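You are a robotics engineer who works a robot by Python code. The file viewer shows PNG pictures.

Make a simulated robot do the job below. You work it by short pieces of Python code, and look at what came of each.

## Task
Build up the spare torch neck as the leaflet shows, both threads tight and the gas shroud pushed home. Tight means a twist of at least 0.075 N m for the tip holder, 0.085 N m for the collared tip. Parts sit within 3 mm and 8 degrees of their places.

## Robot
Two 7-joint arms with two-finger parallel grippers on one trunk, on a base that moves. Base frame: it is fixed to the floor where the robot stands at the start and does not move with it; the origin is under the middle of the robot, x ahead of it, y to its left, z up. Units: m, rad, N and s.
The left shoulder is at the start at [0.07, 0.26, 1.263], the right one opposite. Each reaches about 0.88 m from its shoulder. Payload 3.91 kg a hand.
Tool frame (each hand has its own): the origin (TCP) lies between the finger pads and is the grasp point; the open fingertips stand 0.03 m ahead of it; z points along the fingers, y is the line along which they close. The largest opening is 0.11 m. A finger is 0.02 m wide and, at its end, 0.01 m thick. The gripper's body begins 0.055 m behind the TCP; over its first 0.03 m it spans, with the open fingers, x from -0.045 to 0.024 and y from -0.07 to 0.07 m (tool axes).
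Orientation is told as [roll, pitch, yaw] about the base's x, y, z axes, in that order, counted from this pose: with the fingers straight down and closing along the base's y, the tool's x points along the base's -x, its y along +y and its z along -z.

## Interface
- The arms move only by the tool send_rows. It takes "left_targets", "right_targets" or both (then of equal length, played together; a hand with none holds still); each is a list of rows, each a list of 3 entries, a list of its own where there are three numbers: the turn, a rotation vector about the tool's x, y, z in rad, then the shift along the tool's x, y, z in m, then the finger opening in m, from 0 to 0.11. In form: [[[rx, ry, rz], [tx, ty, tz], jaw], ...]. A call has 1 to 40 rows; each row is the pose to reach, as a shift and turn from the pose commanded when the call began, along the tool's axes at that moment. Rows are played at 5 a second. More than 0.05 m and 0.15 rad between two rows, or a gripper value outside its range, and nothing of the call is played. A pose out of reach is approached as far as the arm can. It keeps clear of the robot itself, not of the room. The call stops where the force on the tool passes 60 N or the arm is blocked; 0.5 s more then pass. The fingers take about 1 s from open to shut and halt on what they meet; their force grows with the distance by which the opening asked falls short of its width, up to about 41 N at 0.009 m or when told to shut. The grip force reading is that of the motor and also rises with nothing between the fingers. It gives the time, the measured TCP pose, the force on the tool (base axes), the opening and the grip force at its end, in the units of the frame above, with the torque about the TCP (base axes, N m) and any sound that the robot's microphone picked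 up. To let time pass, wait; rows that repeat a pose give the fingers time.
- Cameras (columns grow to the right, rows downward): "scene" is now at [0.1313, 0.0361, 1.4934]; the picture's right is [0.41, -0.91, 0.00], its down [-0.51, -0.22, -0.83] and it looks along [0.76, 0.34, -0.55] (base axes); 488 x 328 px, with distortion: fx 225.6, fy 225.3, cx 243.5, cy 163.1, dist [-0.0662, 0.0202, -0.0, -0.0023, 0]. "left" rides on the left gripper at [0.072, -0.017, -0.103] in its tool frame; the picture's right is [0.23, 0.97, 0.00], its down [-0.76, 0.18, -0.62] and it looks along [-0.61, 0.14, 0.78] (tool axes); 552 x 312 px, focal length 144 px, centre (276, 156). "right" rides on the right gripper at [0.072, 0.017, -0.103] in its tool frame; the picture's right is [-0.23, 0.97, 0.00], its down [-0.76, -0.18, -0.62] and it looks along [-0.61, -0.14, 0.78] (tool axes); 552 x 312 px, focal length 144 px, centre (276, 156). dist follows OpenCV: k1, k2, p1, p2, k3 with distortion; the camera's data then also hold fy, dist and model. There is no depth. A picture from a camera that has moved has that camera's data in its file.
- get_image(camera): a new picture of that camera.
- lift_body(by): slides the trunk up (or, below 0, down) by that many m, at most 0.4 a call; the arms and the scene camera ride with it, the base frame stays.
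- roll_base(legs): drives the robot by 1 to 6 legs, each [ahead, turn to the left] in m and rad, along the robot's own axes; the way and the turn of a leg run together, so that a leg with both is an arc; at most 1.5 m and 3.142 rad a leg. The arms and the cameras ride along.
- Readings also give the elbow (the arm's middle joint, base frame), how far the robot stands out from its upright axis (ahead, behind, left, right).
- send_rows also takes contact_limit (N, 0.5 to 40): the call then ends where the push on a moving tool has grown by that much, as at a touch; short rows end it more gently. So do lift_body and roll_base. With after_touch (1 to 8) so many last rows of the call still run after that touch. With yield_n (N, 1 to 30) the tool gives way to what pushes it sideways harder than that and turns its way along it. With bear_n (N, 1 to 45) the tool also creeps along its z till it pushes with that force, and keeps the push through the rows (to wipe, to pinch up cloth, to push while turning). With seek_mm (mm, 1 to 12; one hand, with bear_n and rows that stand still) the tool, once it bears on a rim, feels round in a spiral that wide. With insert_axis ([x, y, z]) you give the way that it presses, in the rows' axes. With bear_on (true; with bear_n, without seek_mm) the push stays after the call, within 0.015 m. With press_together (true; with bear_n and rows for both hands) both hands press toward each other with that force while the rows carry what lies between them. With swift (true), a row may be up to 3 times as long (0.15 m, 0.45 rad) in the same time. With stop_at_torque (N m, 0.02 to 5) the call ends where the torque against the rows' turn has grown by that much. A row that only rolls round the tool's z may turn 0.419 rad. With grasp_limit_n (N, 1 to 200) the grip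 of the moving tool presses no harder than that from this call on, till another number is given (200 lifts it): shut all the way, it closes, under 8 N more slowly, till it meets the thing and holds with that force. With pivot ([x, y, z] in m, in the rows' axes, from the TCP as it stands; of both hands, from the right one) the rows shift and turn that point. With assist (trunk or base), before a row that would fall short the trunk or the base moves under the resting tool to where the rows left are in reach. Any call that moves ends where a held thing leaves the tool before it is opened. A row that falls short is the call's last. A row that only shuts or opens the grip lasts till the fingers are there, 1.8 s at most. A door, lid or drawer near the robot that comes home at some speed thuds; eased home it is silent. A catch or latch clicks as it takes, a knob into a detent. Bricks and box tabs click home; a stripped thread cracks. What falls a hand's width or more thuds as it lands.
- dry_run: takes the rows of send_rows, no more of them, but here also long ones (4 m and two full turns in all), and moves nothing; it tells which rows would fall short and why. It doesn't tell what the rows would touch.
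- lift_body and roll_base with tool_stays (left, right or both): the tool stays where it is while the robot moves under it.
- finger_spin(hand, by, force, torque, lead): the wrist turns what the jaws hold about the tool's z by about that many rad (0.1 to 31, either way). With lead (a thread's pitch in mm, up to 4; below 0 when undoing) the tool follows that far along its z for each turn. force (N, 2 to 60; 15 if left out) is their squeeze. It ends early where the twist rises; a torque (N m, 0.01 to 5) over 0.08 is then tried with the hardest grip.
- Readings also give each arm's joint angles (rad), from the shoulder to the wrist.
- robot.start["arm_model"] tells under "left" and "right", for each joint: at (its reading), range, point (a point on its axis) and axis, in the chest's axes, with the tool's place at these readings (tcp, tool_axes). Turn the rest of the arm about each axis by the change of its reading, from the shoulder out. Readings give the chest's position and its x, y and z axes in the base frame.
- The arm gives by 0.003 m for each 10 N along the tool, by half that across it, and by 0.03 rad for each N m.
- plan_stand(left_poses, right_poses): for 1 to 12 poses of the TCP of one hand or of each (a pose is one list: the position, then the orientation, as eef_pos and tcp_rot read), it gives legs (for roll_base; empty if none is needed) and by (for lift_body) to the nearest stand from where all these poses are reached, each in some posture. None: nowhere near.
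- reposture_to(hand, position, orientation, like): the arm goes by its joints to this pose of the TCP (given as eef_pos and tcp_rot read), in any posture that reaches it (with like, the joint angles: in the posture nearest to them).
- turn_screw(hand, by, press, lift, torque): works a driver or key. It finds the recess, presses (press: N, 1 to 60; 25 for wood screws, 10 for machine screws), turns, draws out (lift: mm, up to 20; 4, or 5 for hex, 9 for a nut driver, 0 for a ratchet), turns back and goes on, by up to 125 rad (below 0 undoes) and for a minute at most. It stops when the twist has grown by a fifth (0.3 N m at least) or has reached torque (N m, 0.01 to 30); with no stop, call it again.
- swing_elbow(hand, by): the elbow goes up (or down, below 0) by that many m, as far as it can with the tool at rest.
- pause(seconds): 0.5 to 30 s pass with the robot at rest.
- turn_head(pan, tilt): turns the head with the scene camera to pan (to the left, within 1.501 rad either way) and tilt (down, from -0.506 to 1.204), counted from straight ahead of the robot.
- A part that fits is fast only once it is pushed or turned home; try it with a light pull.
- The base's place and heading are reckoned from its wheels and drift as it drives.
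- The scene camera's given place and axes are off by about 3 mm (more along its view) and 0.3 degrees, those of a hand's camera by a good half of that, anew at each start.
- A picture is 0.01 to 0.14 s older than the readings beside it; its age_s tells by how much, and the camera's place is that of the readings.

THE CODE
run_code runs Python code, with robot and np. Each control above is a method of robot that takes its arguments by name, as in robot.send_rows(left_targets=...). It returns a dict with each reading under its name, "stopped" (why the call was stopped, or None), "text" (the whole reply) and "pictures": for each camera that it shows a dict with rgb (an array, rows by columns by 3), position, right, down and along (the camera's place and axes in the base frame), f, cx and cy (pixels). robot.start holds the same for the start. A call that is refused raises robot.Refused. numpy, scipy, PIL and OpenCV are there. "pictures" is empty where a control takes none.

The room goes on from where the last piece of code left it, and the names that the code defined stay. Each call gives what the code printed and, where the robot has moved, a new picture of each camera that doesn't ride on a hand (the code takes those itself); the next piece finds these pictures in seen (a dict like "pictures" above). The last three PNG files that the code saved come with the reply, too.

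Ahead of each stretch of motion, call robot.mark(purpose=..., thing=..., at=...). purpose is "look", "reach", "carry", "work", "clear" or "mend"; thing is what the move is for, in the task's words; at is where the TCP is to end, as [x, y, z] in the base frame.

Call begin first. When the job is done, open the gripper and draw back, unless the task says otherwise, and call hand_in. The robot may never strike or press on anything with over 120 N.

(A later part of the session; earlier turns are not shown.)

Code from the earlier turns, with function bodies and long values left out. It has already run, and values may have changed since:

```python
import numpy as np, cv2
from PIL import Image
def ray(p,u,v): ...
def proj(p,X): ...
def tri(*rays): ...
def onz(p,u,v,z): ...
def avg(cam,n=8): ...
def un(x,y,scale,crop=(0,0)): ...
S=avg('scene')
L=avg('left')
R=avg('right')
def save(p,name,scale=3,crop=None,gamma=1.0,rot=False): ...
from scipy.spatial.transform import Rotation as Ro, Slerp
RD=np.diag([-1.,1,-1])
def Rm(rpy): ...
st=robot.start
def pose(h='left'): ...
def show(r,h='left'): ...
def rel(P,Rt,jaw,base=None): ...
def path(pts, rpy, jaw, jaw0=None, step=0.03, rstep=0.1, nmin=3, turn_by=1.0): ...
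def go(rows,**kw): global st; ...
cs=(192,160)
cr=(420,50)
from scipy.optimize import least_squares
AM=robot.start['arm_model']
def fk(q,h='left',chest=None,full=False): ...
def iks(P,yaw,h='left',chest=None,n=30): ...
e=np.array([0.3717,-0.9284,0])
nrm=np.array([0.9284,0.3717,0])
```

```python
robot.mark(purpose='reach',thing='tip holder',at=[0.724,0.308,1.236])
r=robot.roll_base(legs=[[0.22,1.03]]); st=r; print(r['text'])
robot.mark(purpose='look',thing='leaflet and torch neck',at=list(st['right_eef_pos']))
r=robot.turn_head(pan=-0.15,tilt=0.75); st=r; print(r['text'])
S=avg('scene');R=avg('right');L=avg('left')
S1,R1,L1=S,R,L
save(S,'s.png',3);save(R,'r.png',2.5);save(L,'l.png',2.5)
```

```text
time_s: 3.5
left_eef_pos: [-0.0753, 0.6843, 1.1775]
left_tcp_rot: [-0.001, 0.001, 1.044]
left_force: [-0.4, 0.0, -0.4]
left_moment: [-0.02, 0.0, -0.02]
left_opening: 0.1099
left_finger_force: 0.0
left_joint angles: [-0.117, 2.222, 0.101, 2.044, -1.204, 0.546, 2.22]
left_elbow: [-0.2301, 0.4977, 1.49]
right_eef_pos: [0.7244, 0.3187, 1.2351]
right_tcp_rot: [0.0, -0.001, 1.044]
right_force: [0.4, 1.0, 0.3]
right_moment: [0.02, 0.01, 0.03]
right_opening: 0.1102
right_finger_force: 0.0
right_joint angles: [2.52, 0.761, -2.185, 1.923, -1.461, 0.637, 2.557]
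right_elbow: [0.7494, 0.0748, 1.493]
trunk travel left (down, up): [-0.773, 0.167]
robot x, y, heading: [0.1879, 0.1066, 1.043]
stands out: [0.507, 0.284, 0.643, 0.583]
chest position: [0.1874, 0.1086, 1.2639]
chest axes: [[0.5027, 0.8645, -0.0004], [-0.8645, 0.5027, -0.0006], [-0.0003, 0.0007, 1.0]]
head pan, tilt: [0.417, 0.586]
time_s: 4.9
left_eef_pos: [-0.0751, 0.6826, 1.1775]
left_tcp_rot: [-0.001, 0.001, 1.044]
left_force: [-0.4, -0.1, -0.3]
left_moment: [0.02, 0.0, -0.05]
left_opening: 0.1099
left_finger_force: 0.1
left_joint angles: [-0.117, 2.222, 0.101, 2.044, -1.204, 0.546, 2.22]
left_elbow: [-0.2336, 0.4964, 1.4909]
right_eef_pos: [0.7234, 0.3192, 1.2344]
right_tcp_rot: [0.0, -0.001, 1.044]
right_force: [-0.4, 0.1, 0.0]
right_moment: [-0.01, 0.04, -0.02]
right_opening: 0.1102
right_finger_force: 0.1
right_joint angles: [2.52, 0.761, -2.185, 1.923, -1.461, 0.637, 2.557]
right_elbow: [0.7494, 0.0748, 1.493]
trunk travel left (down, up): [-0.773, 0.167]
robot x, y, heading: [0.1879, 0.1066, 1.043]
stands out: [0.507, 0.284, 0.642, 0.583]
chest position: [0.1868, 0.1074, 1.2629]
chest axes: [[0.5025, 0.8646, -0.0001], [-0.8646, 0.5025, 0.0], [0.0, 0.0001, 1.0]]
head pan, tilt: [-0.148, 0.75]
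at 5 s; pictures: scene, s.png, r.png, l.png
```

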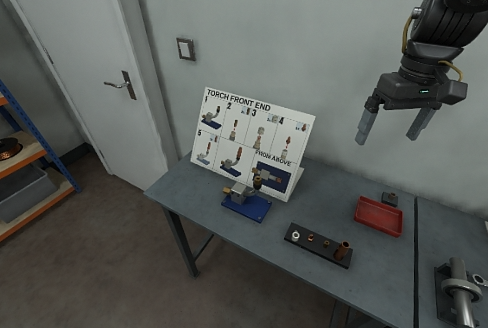

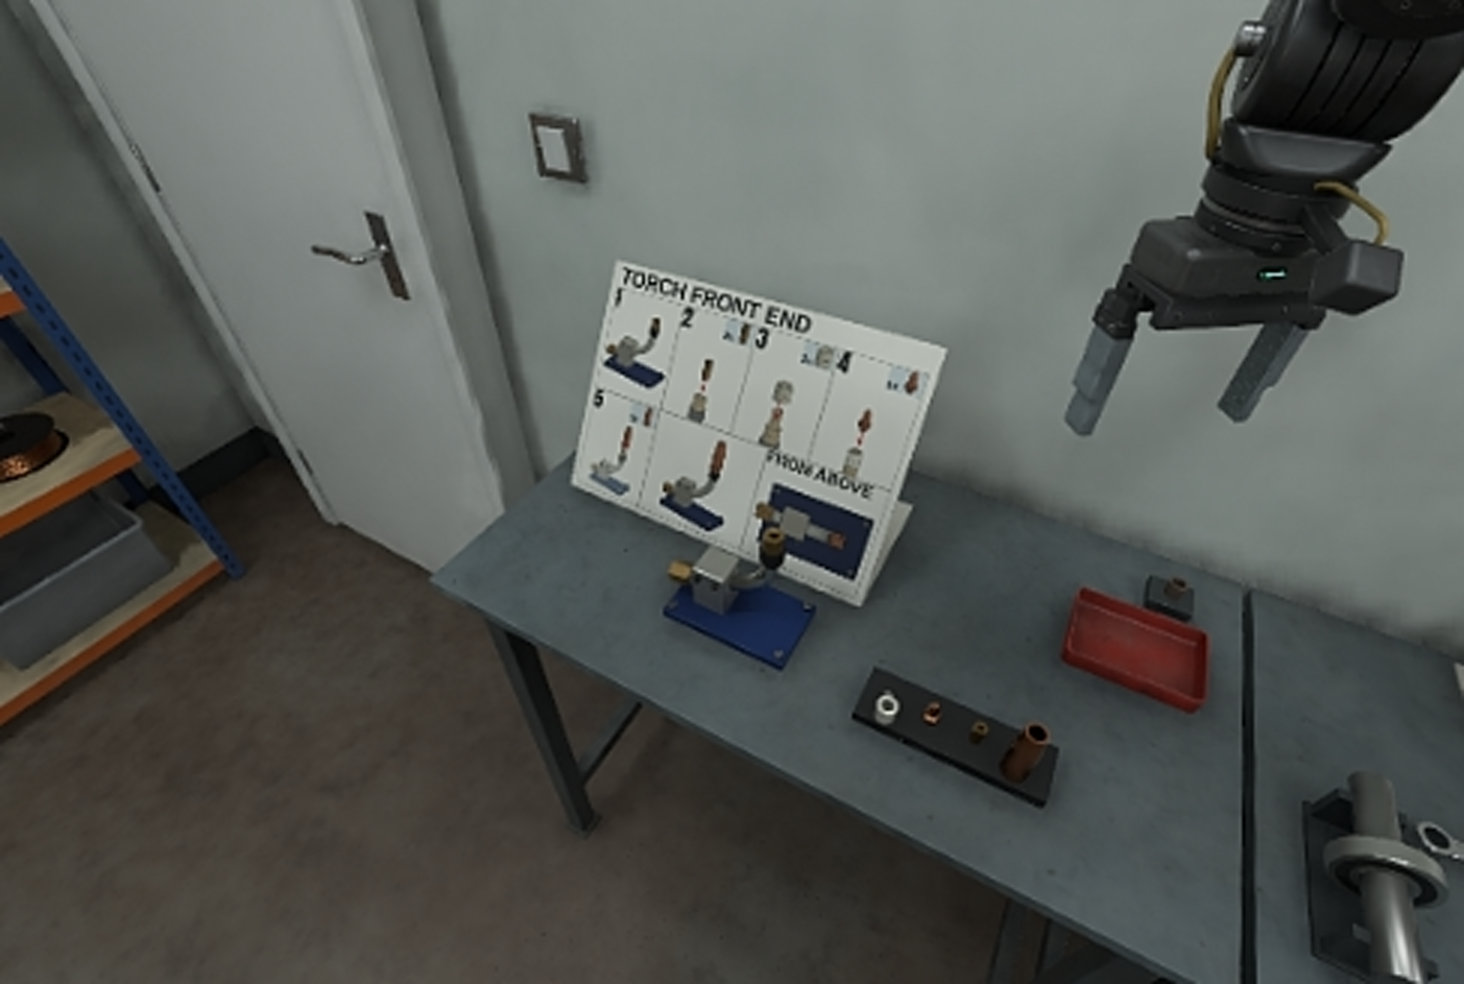

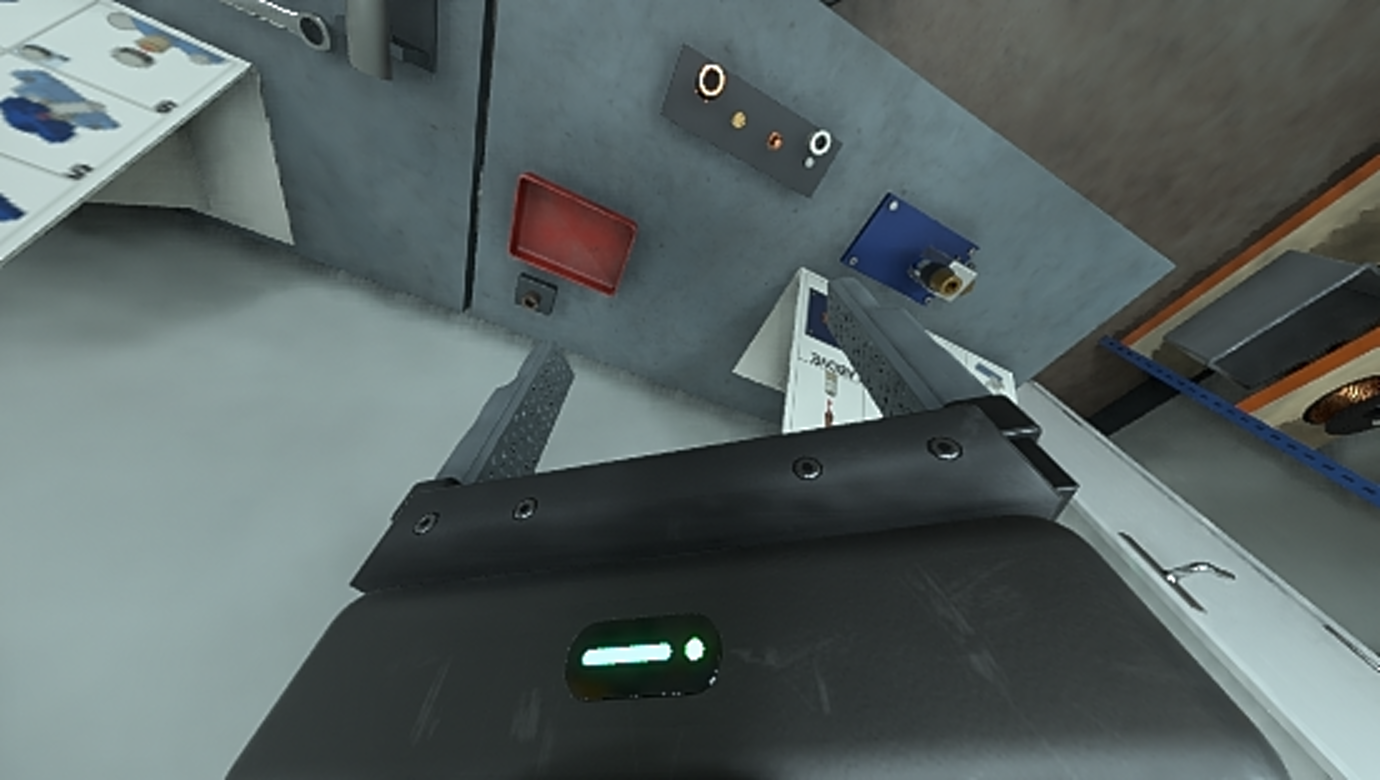

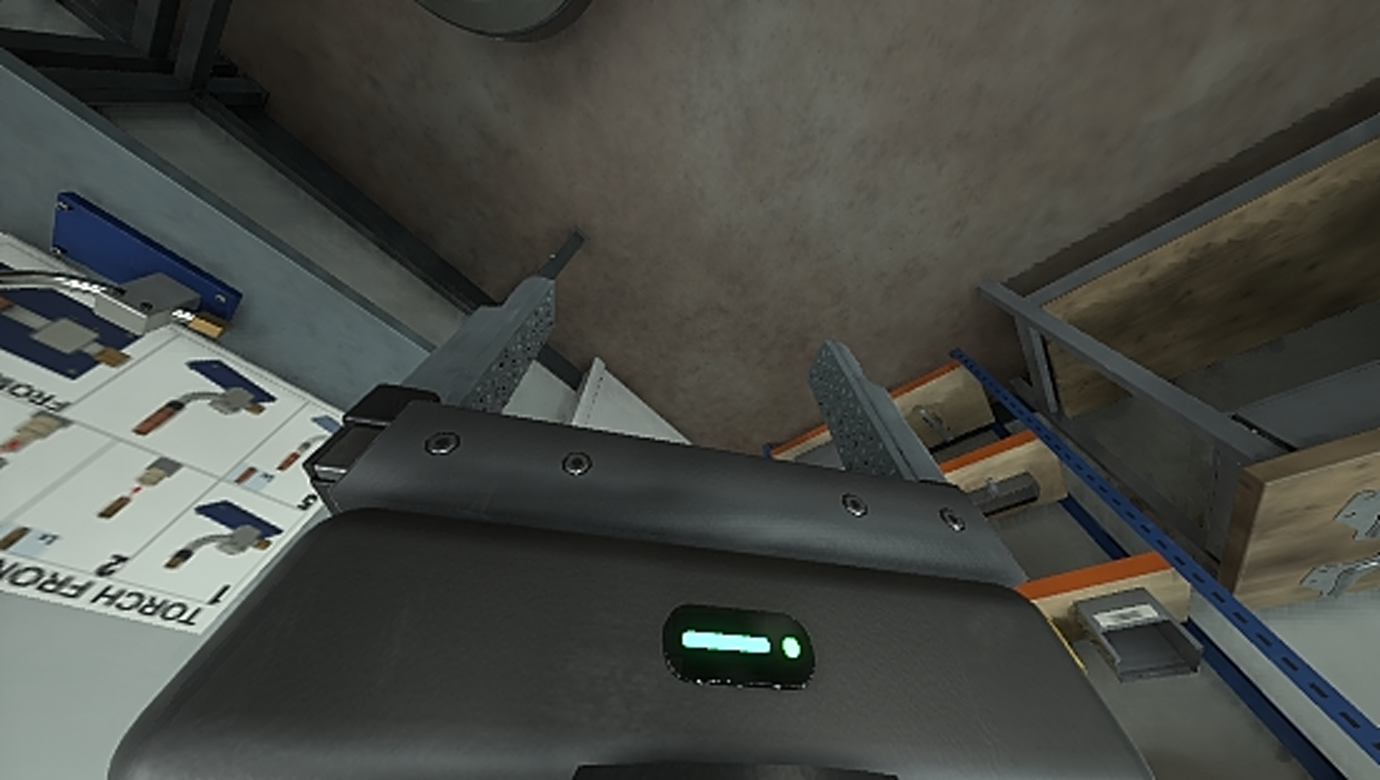

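```python
save(S,'s.png',11,(188,85,318,205),0.9)
save(R,'r.png',10,(260,10,400,130),0.8)
save(S,'s2.png',16,(278,215,358,272),0.7)
```

```text
at 5 s; pictures: s.png, r.png, s2.png
```

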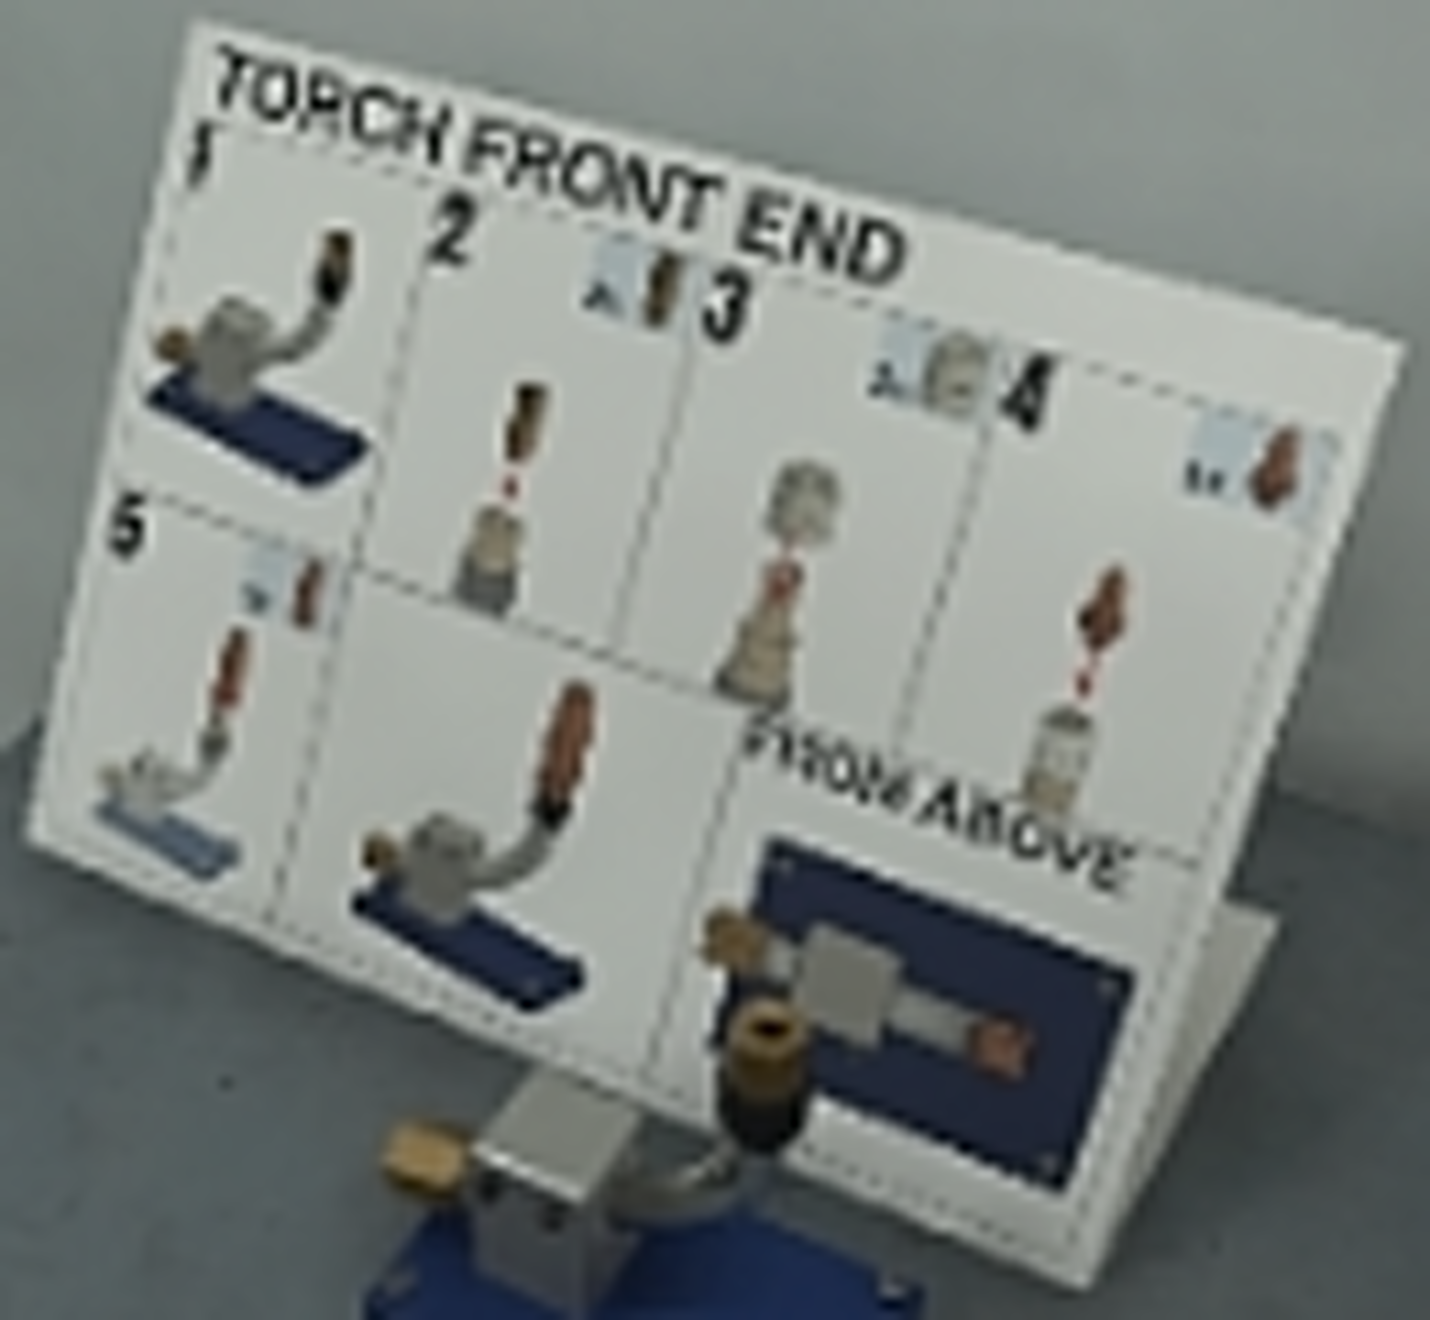

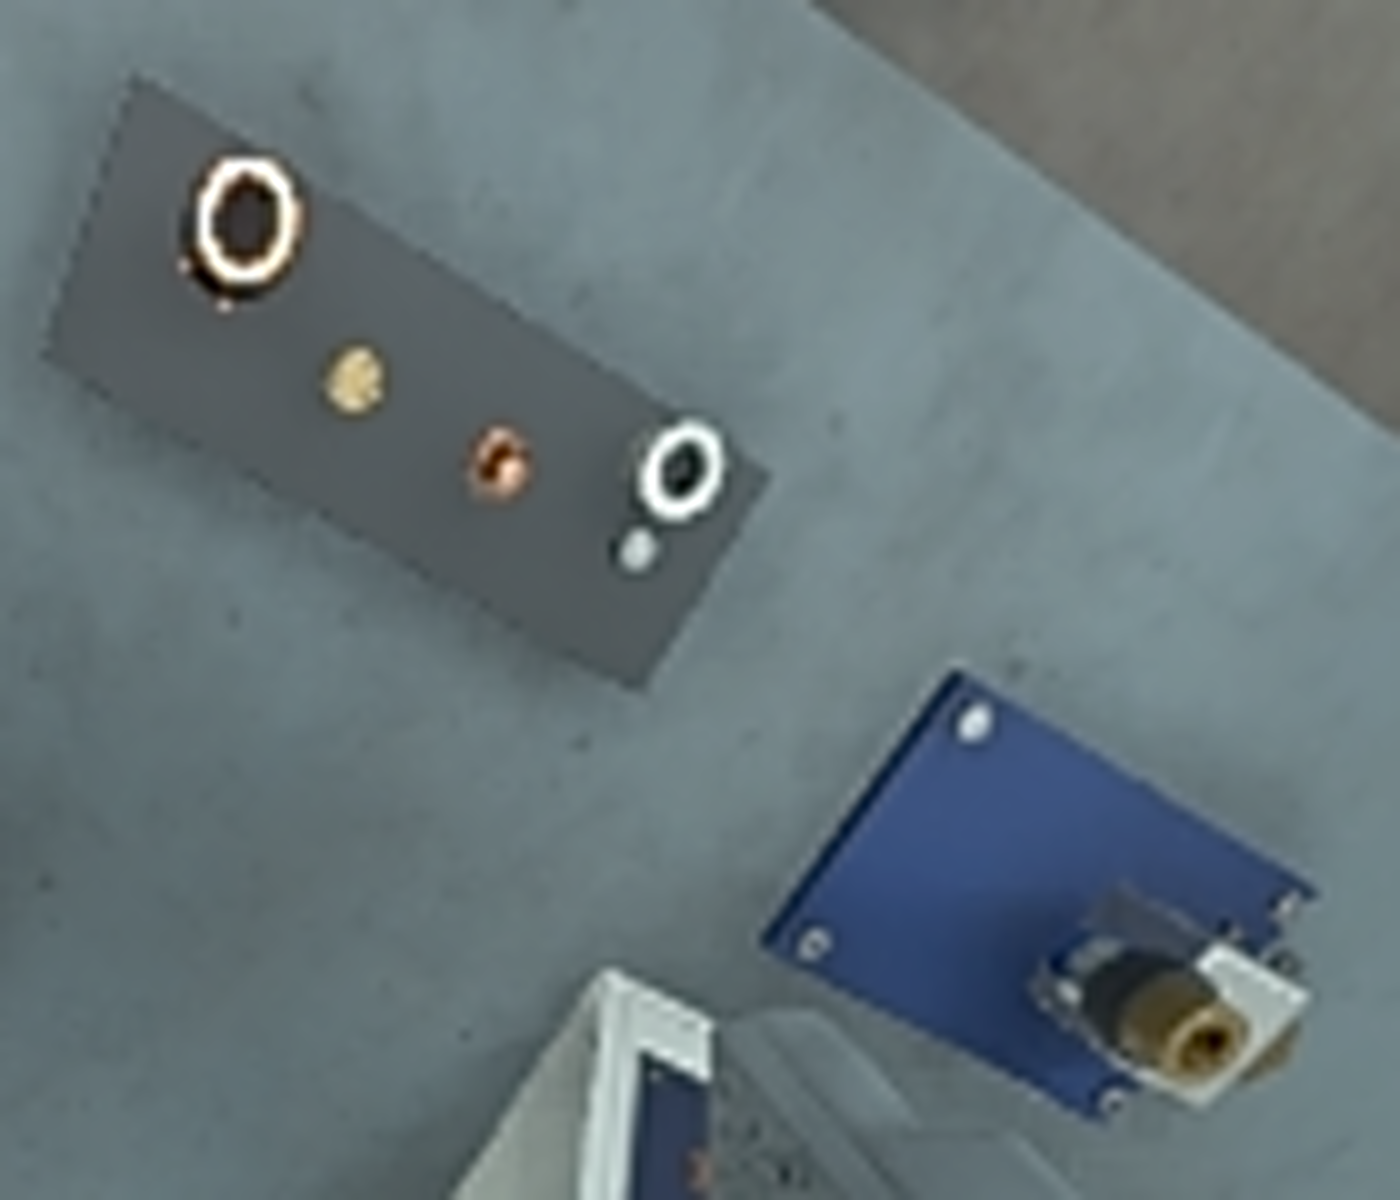

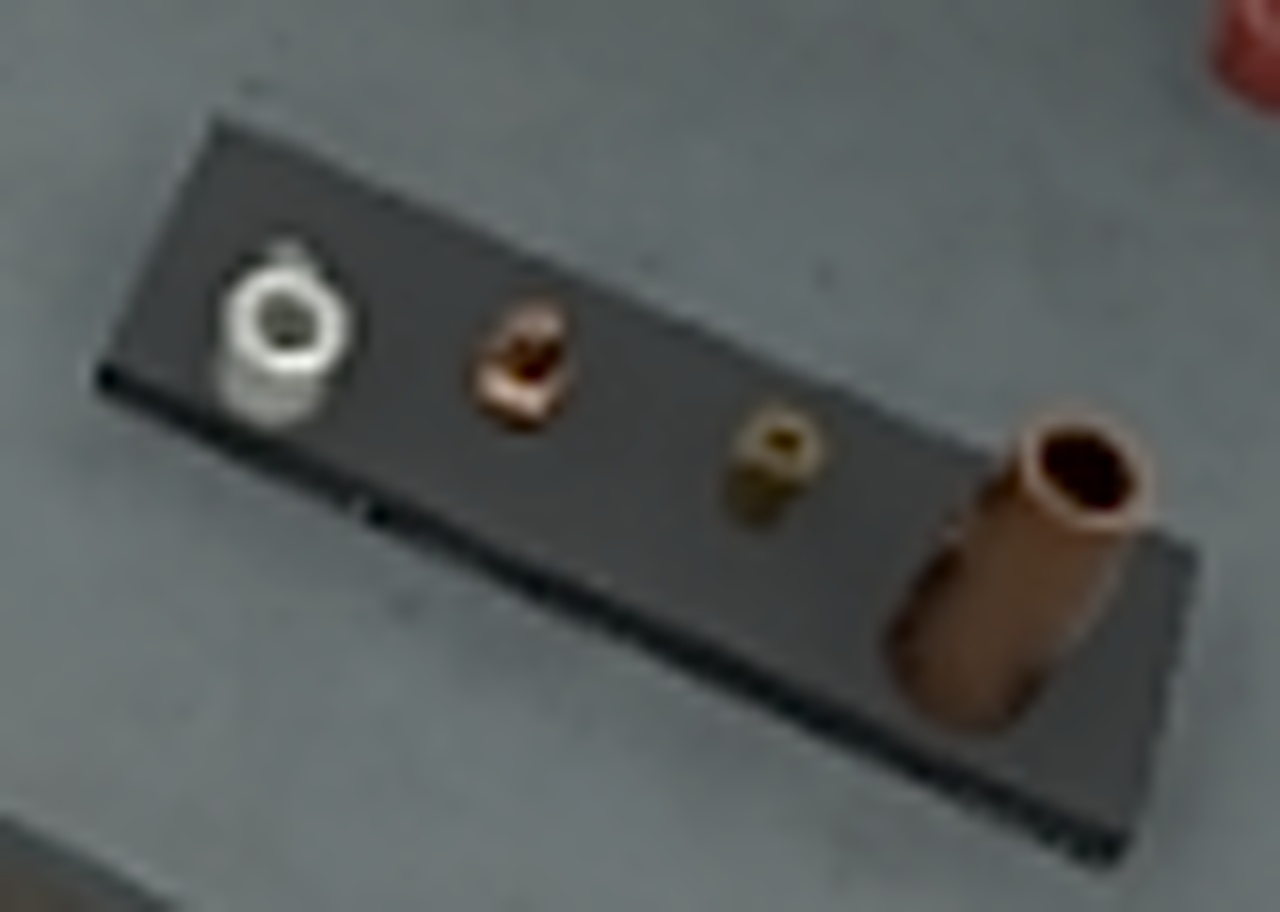

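```python
def pose(h='right'): return np.array(st[h+'_eef_pos'],float),Rm(st[h+'_tcp_rot'])
def brief(r):
    print('\n'.join(l for l in r['text'].split('\n') if not l.startswith(('left_','stands out','head pan','chest axes','trunk travel'))))
def go(rows,**kw):
    global st
    r=robot.send_rows(right_targets=rows,**kw); st=r; brief(r); return r
a=lambda x,y:ray(S,*un(x,y,16,(278,215))); b=lambda x,y:ray(R,*un(x,y,10,(260,10)))
print('holder',tri(a(781,444),b(355,380)))
print('ring',tri(a(287,319),b(682,470)))
print('tip',tri(a(542,318),b(510,467)))
print('shroud',tri(a(1085,469),b(248,219)))
print('peg',tri(a(288,256),b(637,549)))
print('rack',tri(a(215,115),b(641,694)),tri(a(1200,548),b(40,355)),tri(a(1132,835),b(135,72)),tri(a(95,368),b(772,475)))
print('neck',tri(ray(S,*un(768,1028,11,(188,85))),b(1210,1041)))
for P in [(0.645,0.313,0.9),(0.573,0.541,1.04),(0.573,0.541,1.14)]:
    print(P,robot.dry_run(right_targets=path([P],[0,0,1.4],0.04))['text'])
```

```text
holder (array([0.6466, 0.3076, 0.8748]), [0.0005659829775478185, 0.0005659829775477588])
ring (array([0.5955, 0.3819, 0.8755]), [0.000340958656567336, 0.00034095865656739635])
tip (array([0.6288, 0.3498, 0.8813]), [0.001118017537297076, 0.0011180175372972041])
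shroud (array([0.6491, 0.2647, 0.9269]), [0.0001381194596812416, 0.00013811945968108462])
peg (array([0.6121, 0.3933, 0.8635]), [0.0011985588614691618, 0.0011985588614693708])
rack (array([0.6301, 0.4279, 0.8538]), [0.00017795975082986204, 0.00017795975082967496]) (array([0.7032, 0.2478, 0.8536]), [0.0007643622096899454, 0.0007643622096898822]) (array([0.6468, 0.2259, 0.8544]), [0.0006227858507630324, 0.0006227858507630082]) (array([0.5734, 0.406 , 0.8499]), [0.00035604047601686613, 0.0003560404760167966])
neck (array([0.5813, 0.5448, 0.9938]), [4.6491474950024635e-05, 4.64914749499849e-05])
(0.645, 0.313, 0.9) every row is in reach
(0.573, 0.541, 1.04) every row is in reach
(0.573, 0.541, 1.14) every row is in reach
at 5 s; pictures: scene
```

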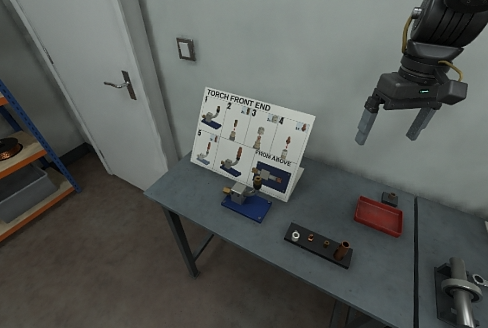

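```python
robot.mark(purpose='reach',thing='tip holder',at=[0.6466,0.3076,0.895])
r=go(path([(0.655,0.309,1.10),(0.6466,0.3076,0.97)],[0,0,1.4],0.036,jaw0=0.11))
V={}
def snap(name,n=6):
    p=avg('right',n); p['st']={k:v for k,v in st.items() if k not in('pictures','text')}; V[name]=p; return p
R=snap('h1'); save(R,'r.png',2.5); print(proj(R,[(0.6466,0.3076,0.875),(0.5813,0.5448,0.9938)]))
save(R,'r2.png',9,(225,50,385,170),0.7)
print({k:v for k,v in R.items() if k not in('rgb','st')})
```

```text
time_s: 7.4
right_eef_pos: [0.6464, 0.3061, 0.972]
right_tcp_rot: [-0.003, 0.0, 1.397]
right_force: [-0.5, -0.2, -0.9]
right_moment: [-0.01, 0.03, -0.01]
right_opening: 0.0355
right_finger_force: 0.0
right_joint angles: [1.888, 0.759, -2.161, 2.271, -1.147, -0.052, 2.651]
right_elbow: [0.7991, 0.1572, 1.3374]
right joints allow a turn about the tool's z of: [0.349, -5.585]
robot x, y, heading: [0.1878, 0.1064, 1.043]
chest position: [0.187, 0.1057, 1.2621]
[[276.5511 109.6766]
 [372.3236 256.151 ]]
{'position': array([0.6172, 0.2384, 1.0744]), 'right': array([-0.9198,  0.3925, -0.0033]), 'down': array([0.3053, 0.7206, 0.6226]), 'along': array([ 0.2467,  0.5717, -0.7826]), 'f': 143.9, 'cx': 276.0, 'cy': 156.0, 'age_s': 0.044}
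at 7 s; pictures: scene, r.png, r2.png
```

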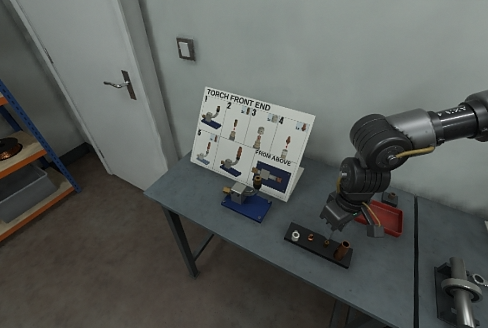

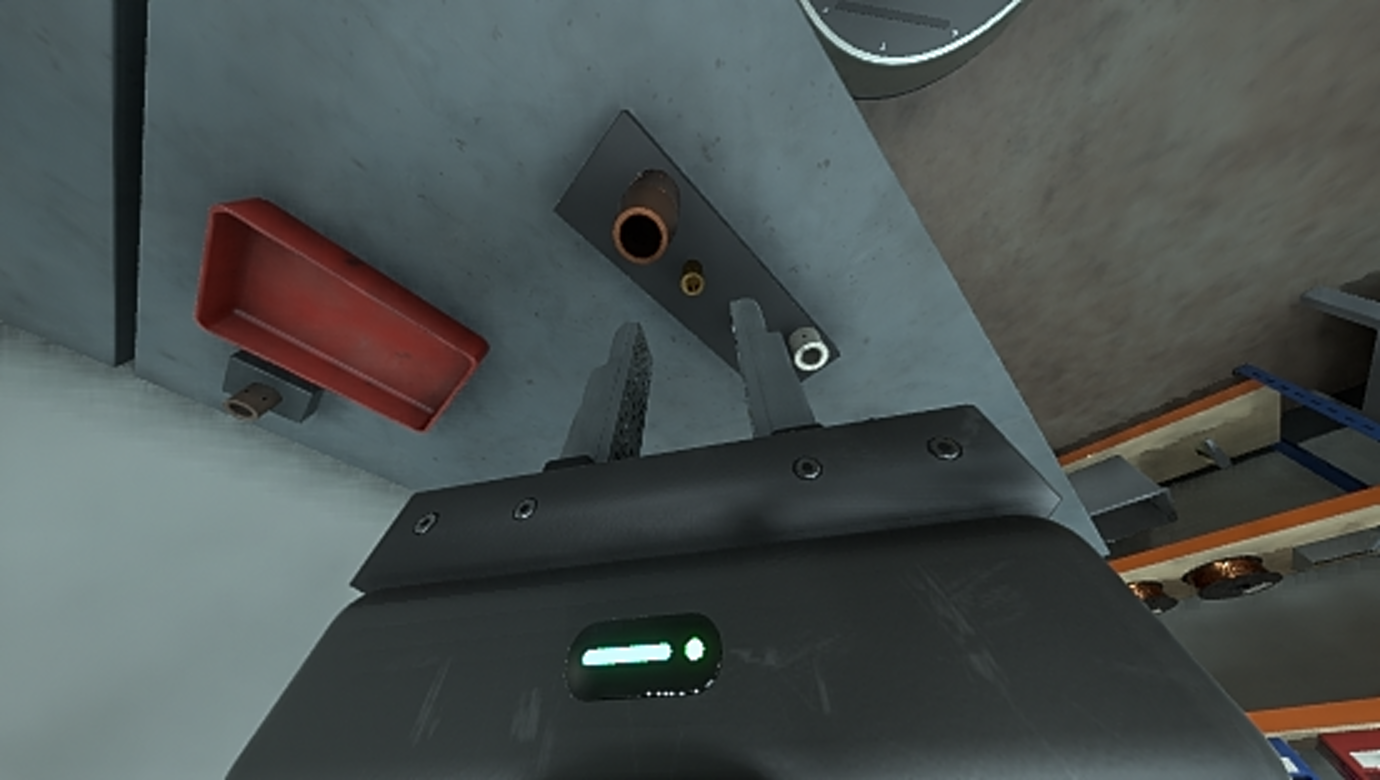

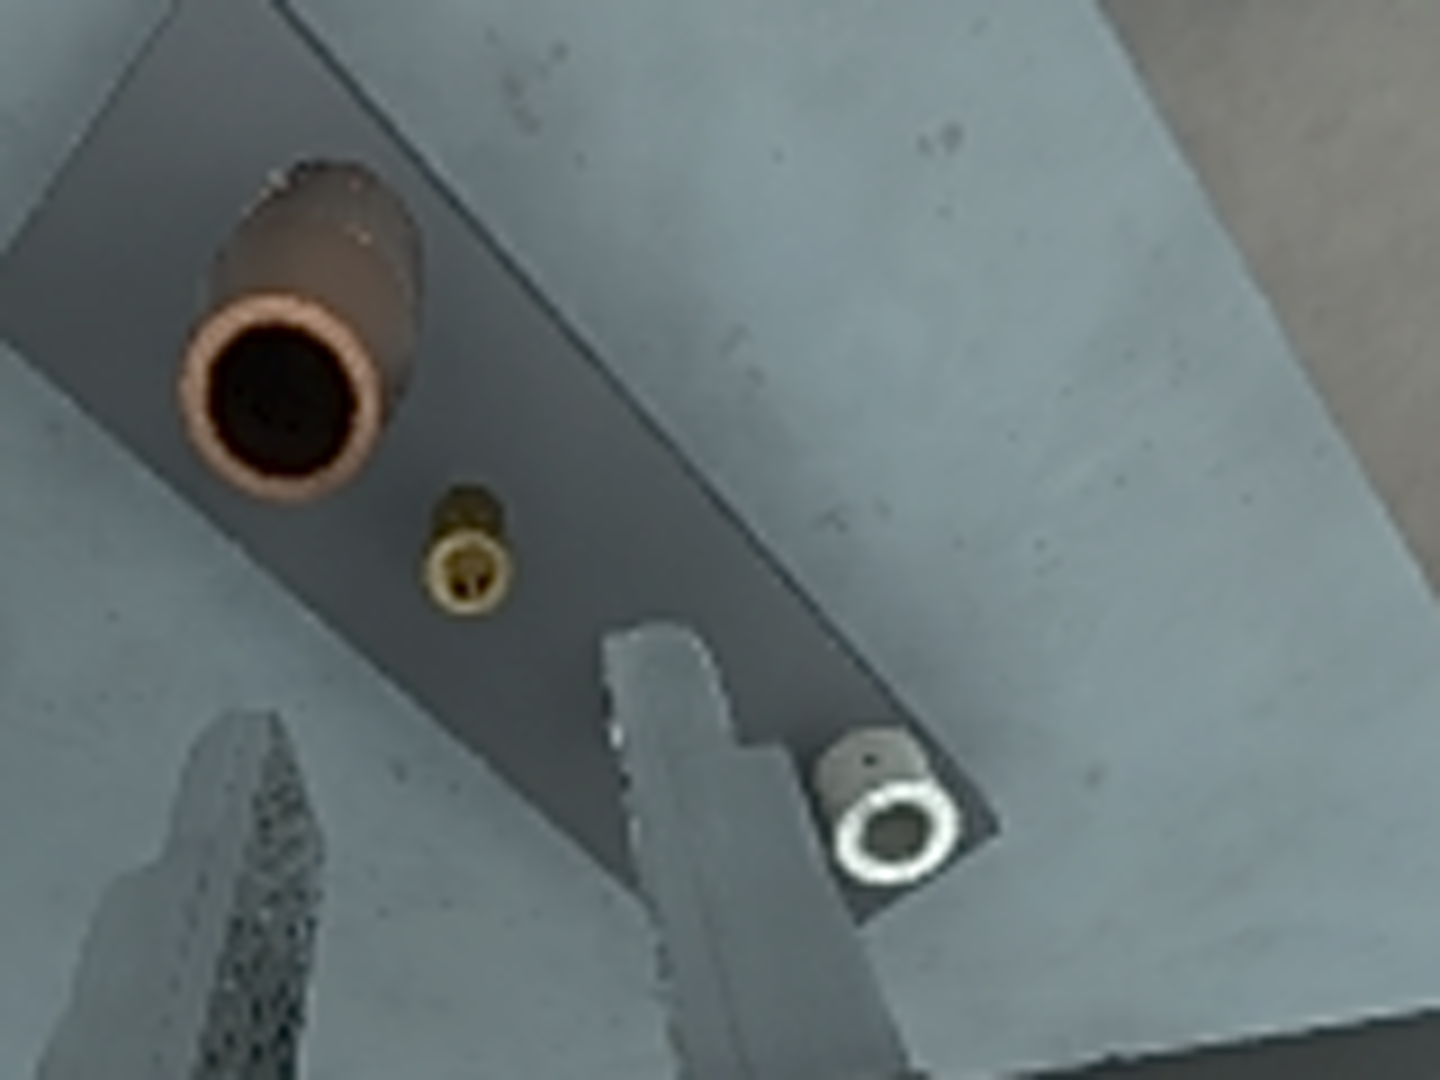

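```python
V['r1']=R1; V['s1']=S1
obs={}
def ob(name,view,x,y,scale=1,crop=(0,0)): obs.setdefault(name,{})[view]=un(x,y,scale,crop)
for n,q in dict(holder=(781,444),ring=(287,319),tip=(542,318),shroud=(1085,469),k1=(215,115),k2=(1200,548),k3=(1132,835),k4=(95,368)).items(): ob(n,'s1',*q,16,(278,215))
for n,q in dict(holder=(355,380),ring=(682,470),tip=(510,467),shroud=(248,219),k1=(641,694),k2=(40,355),k3=(135,72),k4=(772,475),neck=(1210,1041)).items(): ob(n,'r1',*q,10,(260,10))
ob('neck','s1',768,1028,11,(188,85))
for n,q in dict(holder=(468,573),ring=(896,832),shroud=(282,398),k4=(1000,829)).items(): ob(n,'h1',*q,9,(225,50))
ob('k2','h1',555,209,2.5);ob('k3','h1',625,110,2.5)
def T(n,skip=('s1',)): return tri(*[ray(V[v],*q) for v,q in obs[n].items() if v not in skip])
for n in obs:
    if 'h1' in obs[n]: print(n,T(n),'\n    ',T(n,()))
def circ(C,r,n=60):
    t=np.linspace(0,2*np.pi,n); return np.array(C)+r*np.stack([np.cos(t),np.sin(t),0*t],1)
def over(p,curves,name,scale,crop,gamma=0.7):
    im=p['rgb'][crop[1]:crop[3],crop[0]:crop[2]]; im=(255*(im/255.)**gamma).astype(np.uint8)
    im=cv2.resize(np.ascontiguousarray(im),None,fx=scale,fy=scale,interpolation=cv2.INTER_CUBIC)
    for c in curves:
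        uv=(proj(p,c)-np.array(crop[:2])+.5)*scale-.5
        cv2.polylines(im,[np.round(uv*16).astype(np.int32)],False,(0,255,0),1,cv2.LINE_AA,4)
    Image.fromarray(im).save(name)
def fingers(p):
    s=p['st'];P=np.array(s['right_eef_pos']);Rr=Rm(s['right_tcp_rot']);o=s['right_opening']/2
    return [P+np.array([[.01,g*o,-.03],[.01,g*o,.03],[-.01,g*o,.03],[-.01,g*o,-.03]])@Rr.T for g in(1,-1)]
H=T('holder')[0];Sh=T('shroud')[0];Rg=T('ring')[0]
over(R,fingers(R)+[circ(H,.006),circ([*H[:2],.856],.006),circ(Sh,.010),circ([*Sh[:2],.856],.0135),circ(Rg,.01),circ([*Rg[:2],.856],.01)],'o.png',11,(235,60,345,165))
```

```text
holder (array([0.6469, 0.3062, 0.8902]), [0.0008589767018431999, 0.0008589767018433953]) 
     (array([0.6468, 0.3086, 0.8776]), [0.0017584380137198293, 0.001772542008030965, 0.0029625355665685977])
ring (array([0.5973, 0.3786, 0.8872]), [0.00016615710335945075, 0.00016615710335943337]) 
     (array([0.5955, 0.3821, 0.8789]), [0.001698357041382481, 0.0014517812325929795, 0.0024217905107596607])
shroud (array([0.6494, 0.2649, 0.9364]), [0.0004819836105117492, 0.0004819836105117763]) 
     (array([0.6496, 0.2654, 0.9279]), [0.0012072194617731788, 0.0010030897753316515, 0.002081398550442607])
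k2 (array([0.7024, 0.2486, 0.8629]), [0.0013206751884360525, 0.0013206751884359885]) 
     (array([0.7037, 0.2486, 0.8548]), [0.0011636797635013662, 0.0016160583536307842, 0.002256119139237285])
k3 (array([0.6471, 0.2268, 0.861 ]), [0.001065739358878884, 0.001065739358878907]) 
     (array([0.6473, 0.2264, 0.854 ]), [0.0002951788531233872, 0.0012593611686391756, 0.0012898273357781667])
k4 (array([0.5766, 0.4018, 0.8658]), [8.34513057382662e-05, 8.345130573798595e-05]) 
     (array([0.5736, 0.4062, 0.8549]), [0.0028737694775028987, 0.0014107210863149205, 0.0035000352422481402])
at 7 s; pictures: o.png
```

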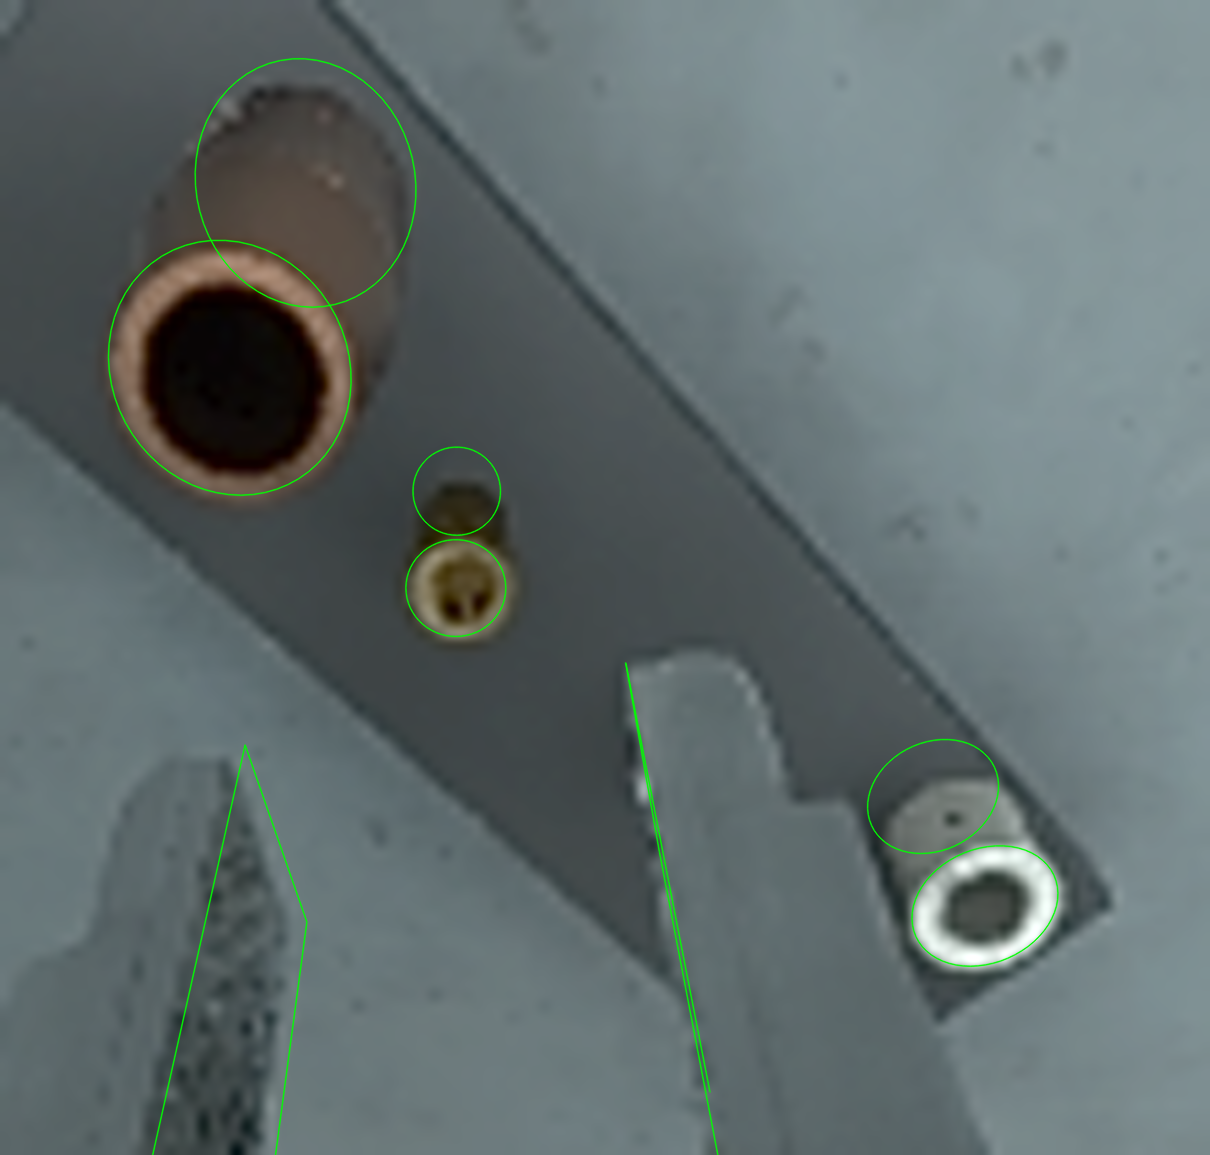

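```python
def ortho(p,z,x0=0.45,x1=0.95,y0=0.05,y1=0.55,res=0.001):
    xs=np.arange(x0,x1,res);ys=np.arange(y0,y1,res);X,Y=np.meshgrid(xs,ys)
    D=np.stack([X,Y,0*X+z],-1)-p['position']
    zz=D@p['along'];x=D@p['right']/zz;y=D@p['down']/zz
    if 'dist' in p:
        k1,k2,p1,p2,k3=p['dist'];r2=x*x+y*y;k=1+k1*r2+k2*r2*r2
        x,y=x*k+2*p1*x*y+p2*(r2+2*x*x),y*k+p1*(r2+2*y*y)+2*p2*x*y
    u=(x*p['f']+p['cx']).astype(np.float32);v=(y*p.get('fy',p['f'])+p['cy']).astype(np.float32)
    return cv2.remap(p['rgb'],u,v,cv2.INTER_CUBIC)
ims=[ortho(V[k],0.85) for k in ['s1','r1','h1']]
def hp(im):
    g=im.astype(np.float32).mean(2); return np.clip(128+14*(cv2.GaussianBlur(g,(0,0),1.5)-cv2.GaussianBlur(g,(0,0),8)),0,255).astype(np.uint8)
Image.fromarray(np.vstack([np.hstack(ims),np.hstack([np.dstack([hp(i)]*3) for i in ims])])).save('o.png')
```

```text
at 7 s; pictures: o.png
```

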